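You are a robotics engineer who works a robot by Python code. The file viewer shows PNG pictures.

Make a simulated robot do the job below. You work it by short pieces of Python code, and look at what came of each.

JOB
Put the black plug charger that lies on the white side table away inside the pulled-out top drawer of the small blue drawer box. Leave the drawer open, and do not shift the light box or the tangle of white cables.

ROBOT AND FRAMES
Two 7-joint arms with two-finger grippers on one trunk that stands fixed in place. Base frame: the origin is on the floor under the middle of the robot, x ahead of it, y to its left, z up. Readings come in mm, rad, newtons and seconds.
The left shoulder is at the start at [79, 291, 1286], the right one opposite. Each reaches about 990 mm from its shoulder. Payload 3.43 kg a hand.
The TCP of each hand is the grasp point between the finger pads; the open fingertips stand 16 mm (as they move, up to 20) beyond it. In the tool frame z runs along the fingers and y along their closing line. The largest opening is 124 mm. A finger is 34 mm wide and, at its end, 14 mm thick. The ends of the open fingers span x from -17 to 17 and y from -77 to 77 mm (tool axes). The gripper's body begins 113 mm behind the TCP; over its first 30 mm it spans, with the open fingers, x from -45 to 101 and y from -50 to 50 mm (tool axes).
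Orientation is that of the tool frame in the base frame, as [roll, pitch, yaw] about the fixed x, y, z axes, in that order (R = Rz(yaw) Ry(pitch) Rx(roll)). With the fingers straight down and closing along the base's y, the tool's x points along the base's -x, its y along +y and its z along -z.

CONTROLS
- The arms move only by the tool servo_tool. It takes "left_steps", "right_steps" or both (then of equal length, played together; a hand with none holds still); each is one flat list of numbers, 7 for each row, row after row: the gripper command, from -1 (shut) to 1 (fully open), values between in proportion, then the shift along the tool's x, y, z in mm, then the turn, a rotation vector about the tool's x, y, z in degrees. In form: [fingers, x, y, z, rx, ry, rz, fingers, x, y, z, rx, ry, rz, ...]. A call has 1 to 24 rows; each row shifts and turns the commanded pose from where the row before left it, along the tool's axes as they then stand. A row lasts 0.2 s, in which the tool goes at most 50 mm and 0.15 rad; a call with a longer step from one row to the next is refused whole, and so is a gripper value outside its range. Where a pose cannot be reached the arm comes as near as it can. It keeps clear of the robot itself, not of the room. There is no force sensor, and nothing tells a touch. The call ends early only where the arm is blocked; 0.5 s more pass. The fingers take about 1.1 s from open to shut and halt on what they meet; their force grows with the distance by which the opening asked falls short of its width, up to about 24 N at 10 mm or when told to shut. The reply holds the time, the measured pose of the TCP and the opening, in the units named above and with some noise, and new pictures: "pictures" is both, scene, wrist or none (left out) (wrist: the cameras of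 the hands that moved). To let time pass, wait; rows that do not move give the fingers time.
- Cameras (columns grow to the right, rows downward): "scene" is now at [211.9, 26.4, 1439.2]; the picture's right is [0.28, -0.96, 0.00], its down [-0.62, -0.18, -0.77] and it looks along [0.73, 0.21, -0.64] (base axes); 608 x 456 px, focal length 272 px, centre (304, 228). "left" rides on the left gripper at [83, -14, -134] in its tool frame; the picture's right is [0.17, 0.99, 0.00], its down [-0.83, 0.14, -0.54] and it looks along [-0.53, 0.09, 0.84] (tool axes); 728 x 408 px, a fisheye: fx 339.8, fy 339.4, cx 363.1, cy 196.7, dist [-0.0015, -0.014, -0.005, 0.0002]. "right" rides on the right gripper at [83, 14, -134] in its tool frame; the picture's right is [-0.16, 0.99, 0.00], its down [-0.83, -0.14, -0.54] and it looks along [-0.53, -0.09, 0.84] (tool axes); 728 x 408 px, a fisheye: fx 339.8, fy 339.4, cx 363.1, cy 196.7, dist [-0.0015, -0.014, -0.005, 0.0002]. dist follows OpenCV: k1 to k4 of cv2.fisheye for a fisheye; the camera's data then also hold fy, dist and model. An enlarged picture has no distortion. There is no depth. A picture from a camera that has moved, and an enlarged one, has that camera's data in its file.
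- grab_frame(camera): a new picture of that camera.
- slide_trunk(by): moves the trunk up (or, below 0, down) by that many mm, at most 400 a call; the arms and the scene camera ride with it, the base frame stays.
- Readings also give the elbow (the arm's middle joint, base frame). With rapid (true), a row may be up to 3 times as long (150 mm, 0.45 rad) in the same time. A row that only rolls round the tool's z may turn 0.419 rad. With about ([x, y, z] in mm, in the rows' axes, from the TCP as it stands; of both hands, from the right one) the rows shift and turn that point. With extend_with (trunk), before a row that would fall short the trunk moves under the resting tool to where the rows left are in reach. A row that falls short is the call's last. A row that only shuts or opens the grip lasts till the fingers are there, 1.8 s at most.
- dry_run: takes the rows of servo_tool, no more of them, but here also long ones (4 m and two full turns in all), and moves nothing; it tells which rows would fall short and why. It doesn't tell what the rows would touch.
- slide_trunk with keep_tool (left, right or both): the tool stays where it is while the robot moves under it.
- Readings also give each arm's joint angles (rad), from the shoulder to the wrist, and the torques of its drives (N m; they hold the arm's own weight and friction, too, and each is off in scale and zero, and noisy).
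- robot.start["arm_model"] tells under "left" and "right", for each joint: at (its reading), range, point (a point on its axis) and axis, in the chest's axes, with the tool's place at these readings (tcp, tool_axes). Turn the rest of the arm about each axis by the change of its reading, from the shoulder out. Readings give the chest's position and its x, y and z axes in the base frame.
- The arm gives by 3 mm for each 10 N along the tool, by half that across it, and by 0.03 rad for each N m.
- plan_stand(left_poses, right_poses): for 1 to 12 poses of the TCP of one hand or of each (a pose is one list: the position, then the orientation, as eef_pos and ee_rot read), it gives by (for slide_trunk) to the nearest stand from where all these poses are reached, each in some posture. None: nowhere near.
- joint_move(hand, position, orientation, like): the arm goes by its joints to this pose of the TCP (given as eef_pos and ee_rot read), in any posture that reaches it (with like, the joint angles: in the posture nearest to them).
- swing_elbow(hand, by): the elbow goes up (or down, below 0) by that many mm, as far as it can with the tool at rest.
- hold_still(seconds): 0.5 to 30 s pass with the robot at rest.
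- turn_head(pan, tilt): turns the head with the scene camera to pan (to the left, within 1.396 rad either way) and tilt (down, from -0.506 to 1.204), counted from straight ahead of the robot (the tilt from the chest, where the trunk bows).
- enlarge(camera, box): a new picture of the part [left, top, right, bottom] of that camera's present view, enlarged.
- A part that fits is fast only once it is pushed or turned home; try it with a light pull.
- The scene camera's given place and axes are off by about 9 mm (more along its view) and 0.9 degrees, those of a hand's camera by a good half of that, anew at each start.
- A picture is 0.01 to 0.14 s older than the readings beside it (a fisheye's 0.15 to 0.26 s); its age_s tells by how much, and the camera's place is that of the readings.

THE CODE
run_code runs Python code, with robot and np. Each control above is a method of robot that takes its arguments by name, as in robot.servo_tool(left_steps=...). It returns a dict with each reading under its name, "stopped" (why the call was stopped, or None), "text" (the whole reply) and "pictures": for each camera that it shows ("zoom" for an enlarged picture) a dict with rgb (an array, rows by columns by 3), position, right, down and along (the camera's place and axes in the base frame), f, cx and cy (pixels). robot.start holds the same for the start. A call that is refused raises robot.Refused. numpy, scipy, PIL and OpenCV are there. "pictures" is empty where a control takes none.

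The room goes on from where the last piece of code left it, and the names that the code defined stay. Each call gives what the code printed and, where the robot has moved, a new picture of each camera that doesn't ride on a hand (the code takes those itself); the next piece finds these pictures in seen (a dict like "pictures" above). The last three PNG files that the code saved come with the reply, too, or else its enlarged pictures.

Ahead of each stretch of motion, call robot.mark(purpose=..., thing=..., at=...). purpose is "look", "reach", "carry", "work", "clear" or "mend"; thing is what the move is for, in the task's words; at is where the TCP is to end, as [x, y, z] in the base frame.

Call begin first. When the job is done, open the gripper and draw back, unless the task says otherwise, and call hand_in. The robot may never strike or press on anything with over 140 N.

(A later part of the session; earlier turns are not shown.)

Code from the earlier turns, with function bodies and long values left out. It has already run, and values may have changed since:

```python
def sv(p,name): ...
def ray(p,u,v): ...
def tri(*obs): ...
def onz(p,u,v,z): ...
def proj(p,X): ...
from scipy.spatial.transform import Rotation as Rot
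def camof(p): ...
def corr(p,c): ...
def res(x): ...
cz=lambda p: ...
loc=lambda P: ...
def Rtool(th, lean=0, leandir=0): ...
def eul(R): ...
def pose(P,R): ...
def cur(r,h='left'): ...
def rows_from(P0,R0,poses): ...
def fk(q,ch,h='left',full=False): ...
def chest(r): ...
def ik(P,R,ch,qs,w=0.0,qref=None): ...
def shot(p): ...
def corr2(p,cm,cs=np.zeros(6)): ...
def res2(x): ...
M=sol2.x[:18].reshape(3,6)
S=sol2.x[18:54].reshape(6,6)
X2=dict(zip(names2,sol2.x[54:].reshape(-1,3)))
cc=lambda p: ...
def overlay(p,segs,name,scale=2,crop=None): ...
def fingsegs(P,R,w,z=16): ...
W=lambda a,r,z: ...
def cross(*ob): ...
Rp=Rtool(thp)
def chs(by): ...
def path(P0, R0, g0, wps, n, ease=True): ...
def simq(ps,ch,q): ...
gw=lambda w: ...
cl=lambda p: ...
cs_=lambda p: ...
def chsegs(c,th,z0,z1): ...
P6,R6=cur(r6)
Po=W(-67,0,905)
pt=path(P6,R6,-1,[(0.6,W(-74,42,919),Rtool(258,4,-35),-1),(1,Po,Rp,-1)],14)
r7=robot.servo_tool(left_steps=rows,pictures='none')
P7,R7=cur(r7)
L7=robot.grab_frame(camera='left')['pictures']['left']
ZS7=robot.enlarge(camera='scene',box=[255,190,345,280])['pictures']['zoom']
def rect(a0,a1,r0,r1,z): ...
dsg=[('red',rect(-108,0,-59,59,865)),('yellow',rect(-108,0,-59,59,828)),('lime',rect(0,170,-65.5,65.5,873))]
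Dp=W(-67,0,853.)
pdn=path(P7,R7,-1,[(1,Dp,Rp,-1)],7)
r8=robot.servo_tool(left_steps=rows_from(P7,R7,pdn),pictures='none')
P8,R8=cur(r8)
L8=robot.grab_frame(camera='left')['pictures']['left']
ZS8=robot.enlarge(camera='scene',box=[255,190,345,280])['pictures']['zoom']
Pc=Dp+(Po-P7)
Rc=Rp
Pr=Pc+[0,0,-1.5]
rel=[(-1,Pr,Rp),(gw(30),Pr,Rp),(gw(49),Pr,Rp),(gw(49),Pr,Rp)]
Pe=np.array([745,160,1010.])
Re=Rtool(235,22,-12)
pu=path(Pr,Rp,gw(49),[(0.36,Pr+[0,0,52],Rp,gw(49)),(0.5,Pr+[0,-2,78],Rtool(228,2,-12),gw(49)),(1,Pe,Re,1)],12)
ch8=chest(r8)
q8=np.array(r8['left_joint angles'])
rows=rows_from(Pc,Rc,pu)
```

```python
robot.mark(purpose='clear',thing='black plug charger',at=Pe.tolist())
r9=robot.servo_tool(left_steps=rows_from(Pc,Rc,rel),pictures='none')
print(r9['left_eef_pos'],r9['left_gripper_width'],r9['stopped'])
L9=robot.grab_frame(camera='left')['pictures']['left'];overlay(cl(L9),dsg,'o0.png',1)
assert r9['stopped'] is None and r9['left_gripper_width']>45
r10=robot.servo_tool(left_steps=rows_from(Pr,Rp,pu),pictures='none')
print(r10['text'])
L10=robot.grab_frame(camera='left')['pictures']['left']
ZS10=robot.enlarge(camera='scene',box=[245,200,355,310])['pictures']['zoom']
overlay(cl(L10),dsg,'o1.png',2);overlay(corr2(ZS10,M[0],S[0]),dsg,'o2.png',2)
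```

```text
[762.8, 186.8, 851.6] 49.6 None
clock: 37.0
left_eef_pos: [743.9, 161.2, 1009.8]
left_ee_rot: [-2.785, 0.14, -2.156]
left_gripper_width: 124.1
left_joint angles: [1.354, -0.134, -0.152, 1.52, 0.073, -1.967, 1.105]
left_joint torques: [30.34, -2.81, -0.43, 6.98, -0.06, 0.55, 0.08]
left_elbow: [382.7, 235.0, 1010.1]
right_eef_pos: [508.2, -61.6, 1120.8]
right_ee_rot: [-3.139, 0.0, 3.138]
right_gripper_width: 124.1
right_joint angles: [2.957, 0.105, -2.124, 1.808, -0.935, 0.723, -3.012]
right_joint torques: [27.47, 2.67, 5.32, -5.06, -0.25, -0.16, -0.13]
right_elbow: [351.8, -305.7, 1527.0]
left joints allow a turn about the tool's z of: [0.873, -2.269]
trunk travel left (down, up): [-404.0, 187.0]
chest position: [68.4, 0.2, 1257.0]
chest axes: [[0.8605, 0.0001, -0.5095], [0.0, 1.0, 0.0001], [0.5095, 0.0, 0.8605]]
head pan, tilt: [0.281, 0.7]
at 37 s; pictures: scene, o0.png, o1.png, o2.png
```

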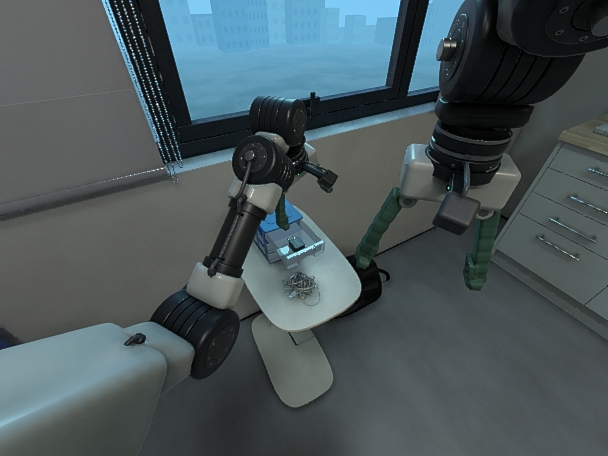

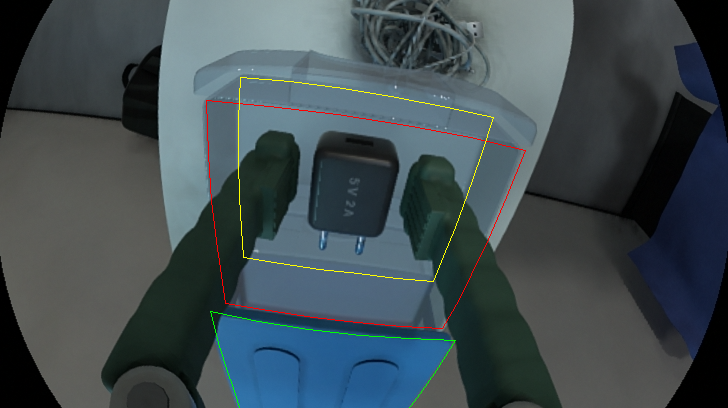

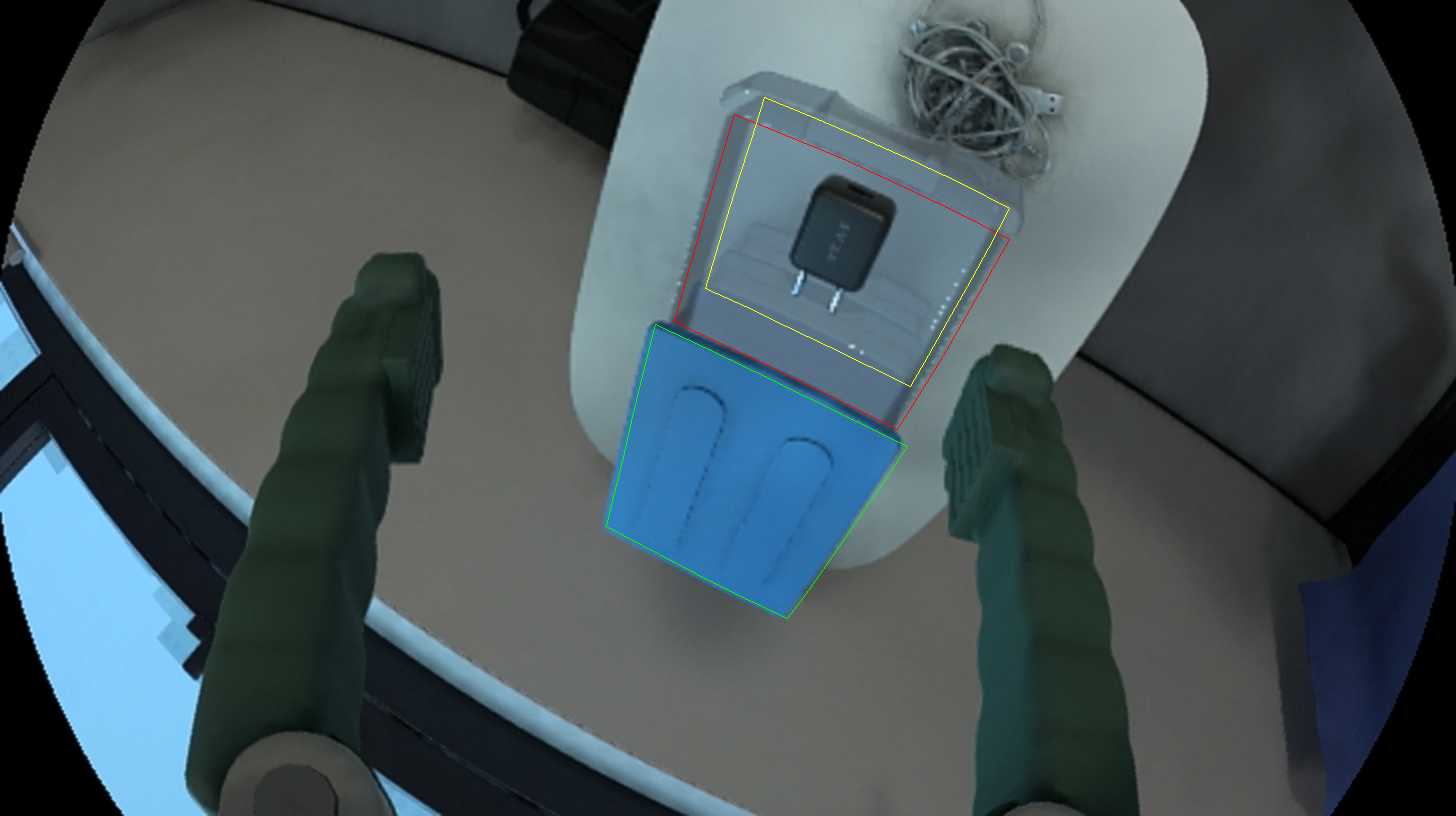

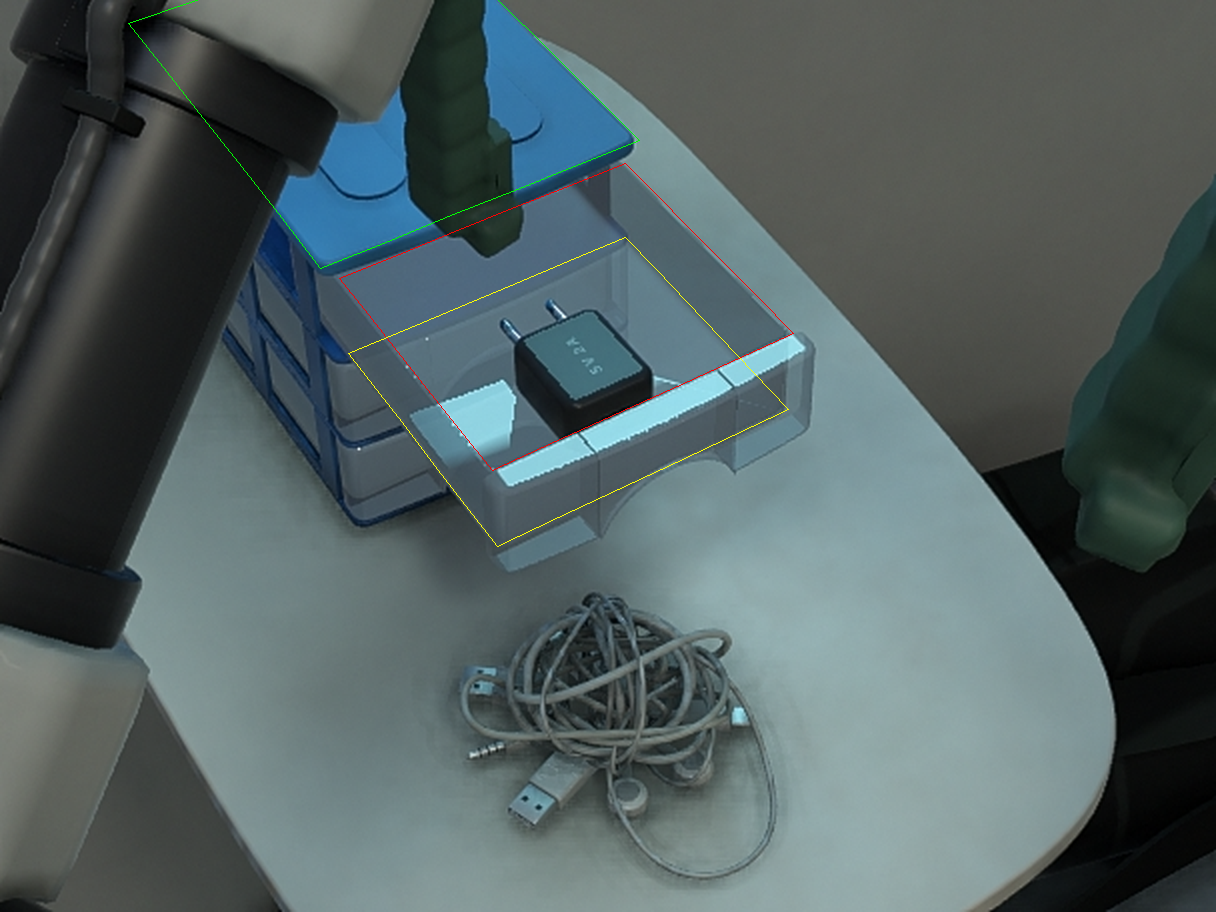

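```python
zz=corr2(ZS10,M[0],S[0])
for n,uv in[('usb',(521,815)),('jack',(469,755)),('usbc',(741,717))]:
    print(n,'shift mm',(onz(zz,uv[0]/2,uv[1]/2,X2[n][2])-X2[n]).round(1))
t=tri((zz,585/2,357/2),(cl(L10),840/2,241/2));print('charger top',loc(t[0]),t[1])
```

```text
usb shift mm [ 0.2  1.1 -0. ]
jack shift mm [-0.6  0.1 -0. ]
usbc shift mm [-0.2  0.   0. ]
charger top [-66.4   1.7 849. ] [0.8, 0.8]
at 37 s; pictures: none, as the robot has not moved
```

Request:
hand_in()

```text
Handed in.
```

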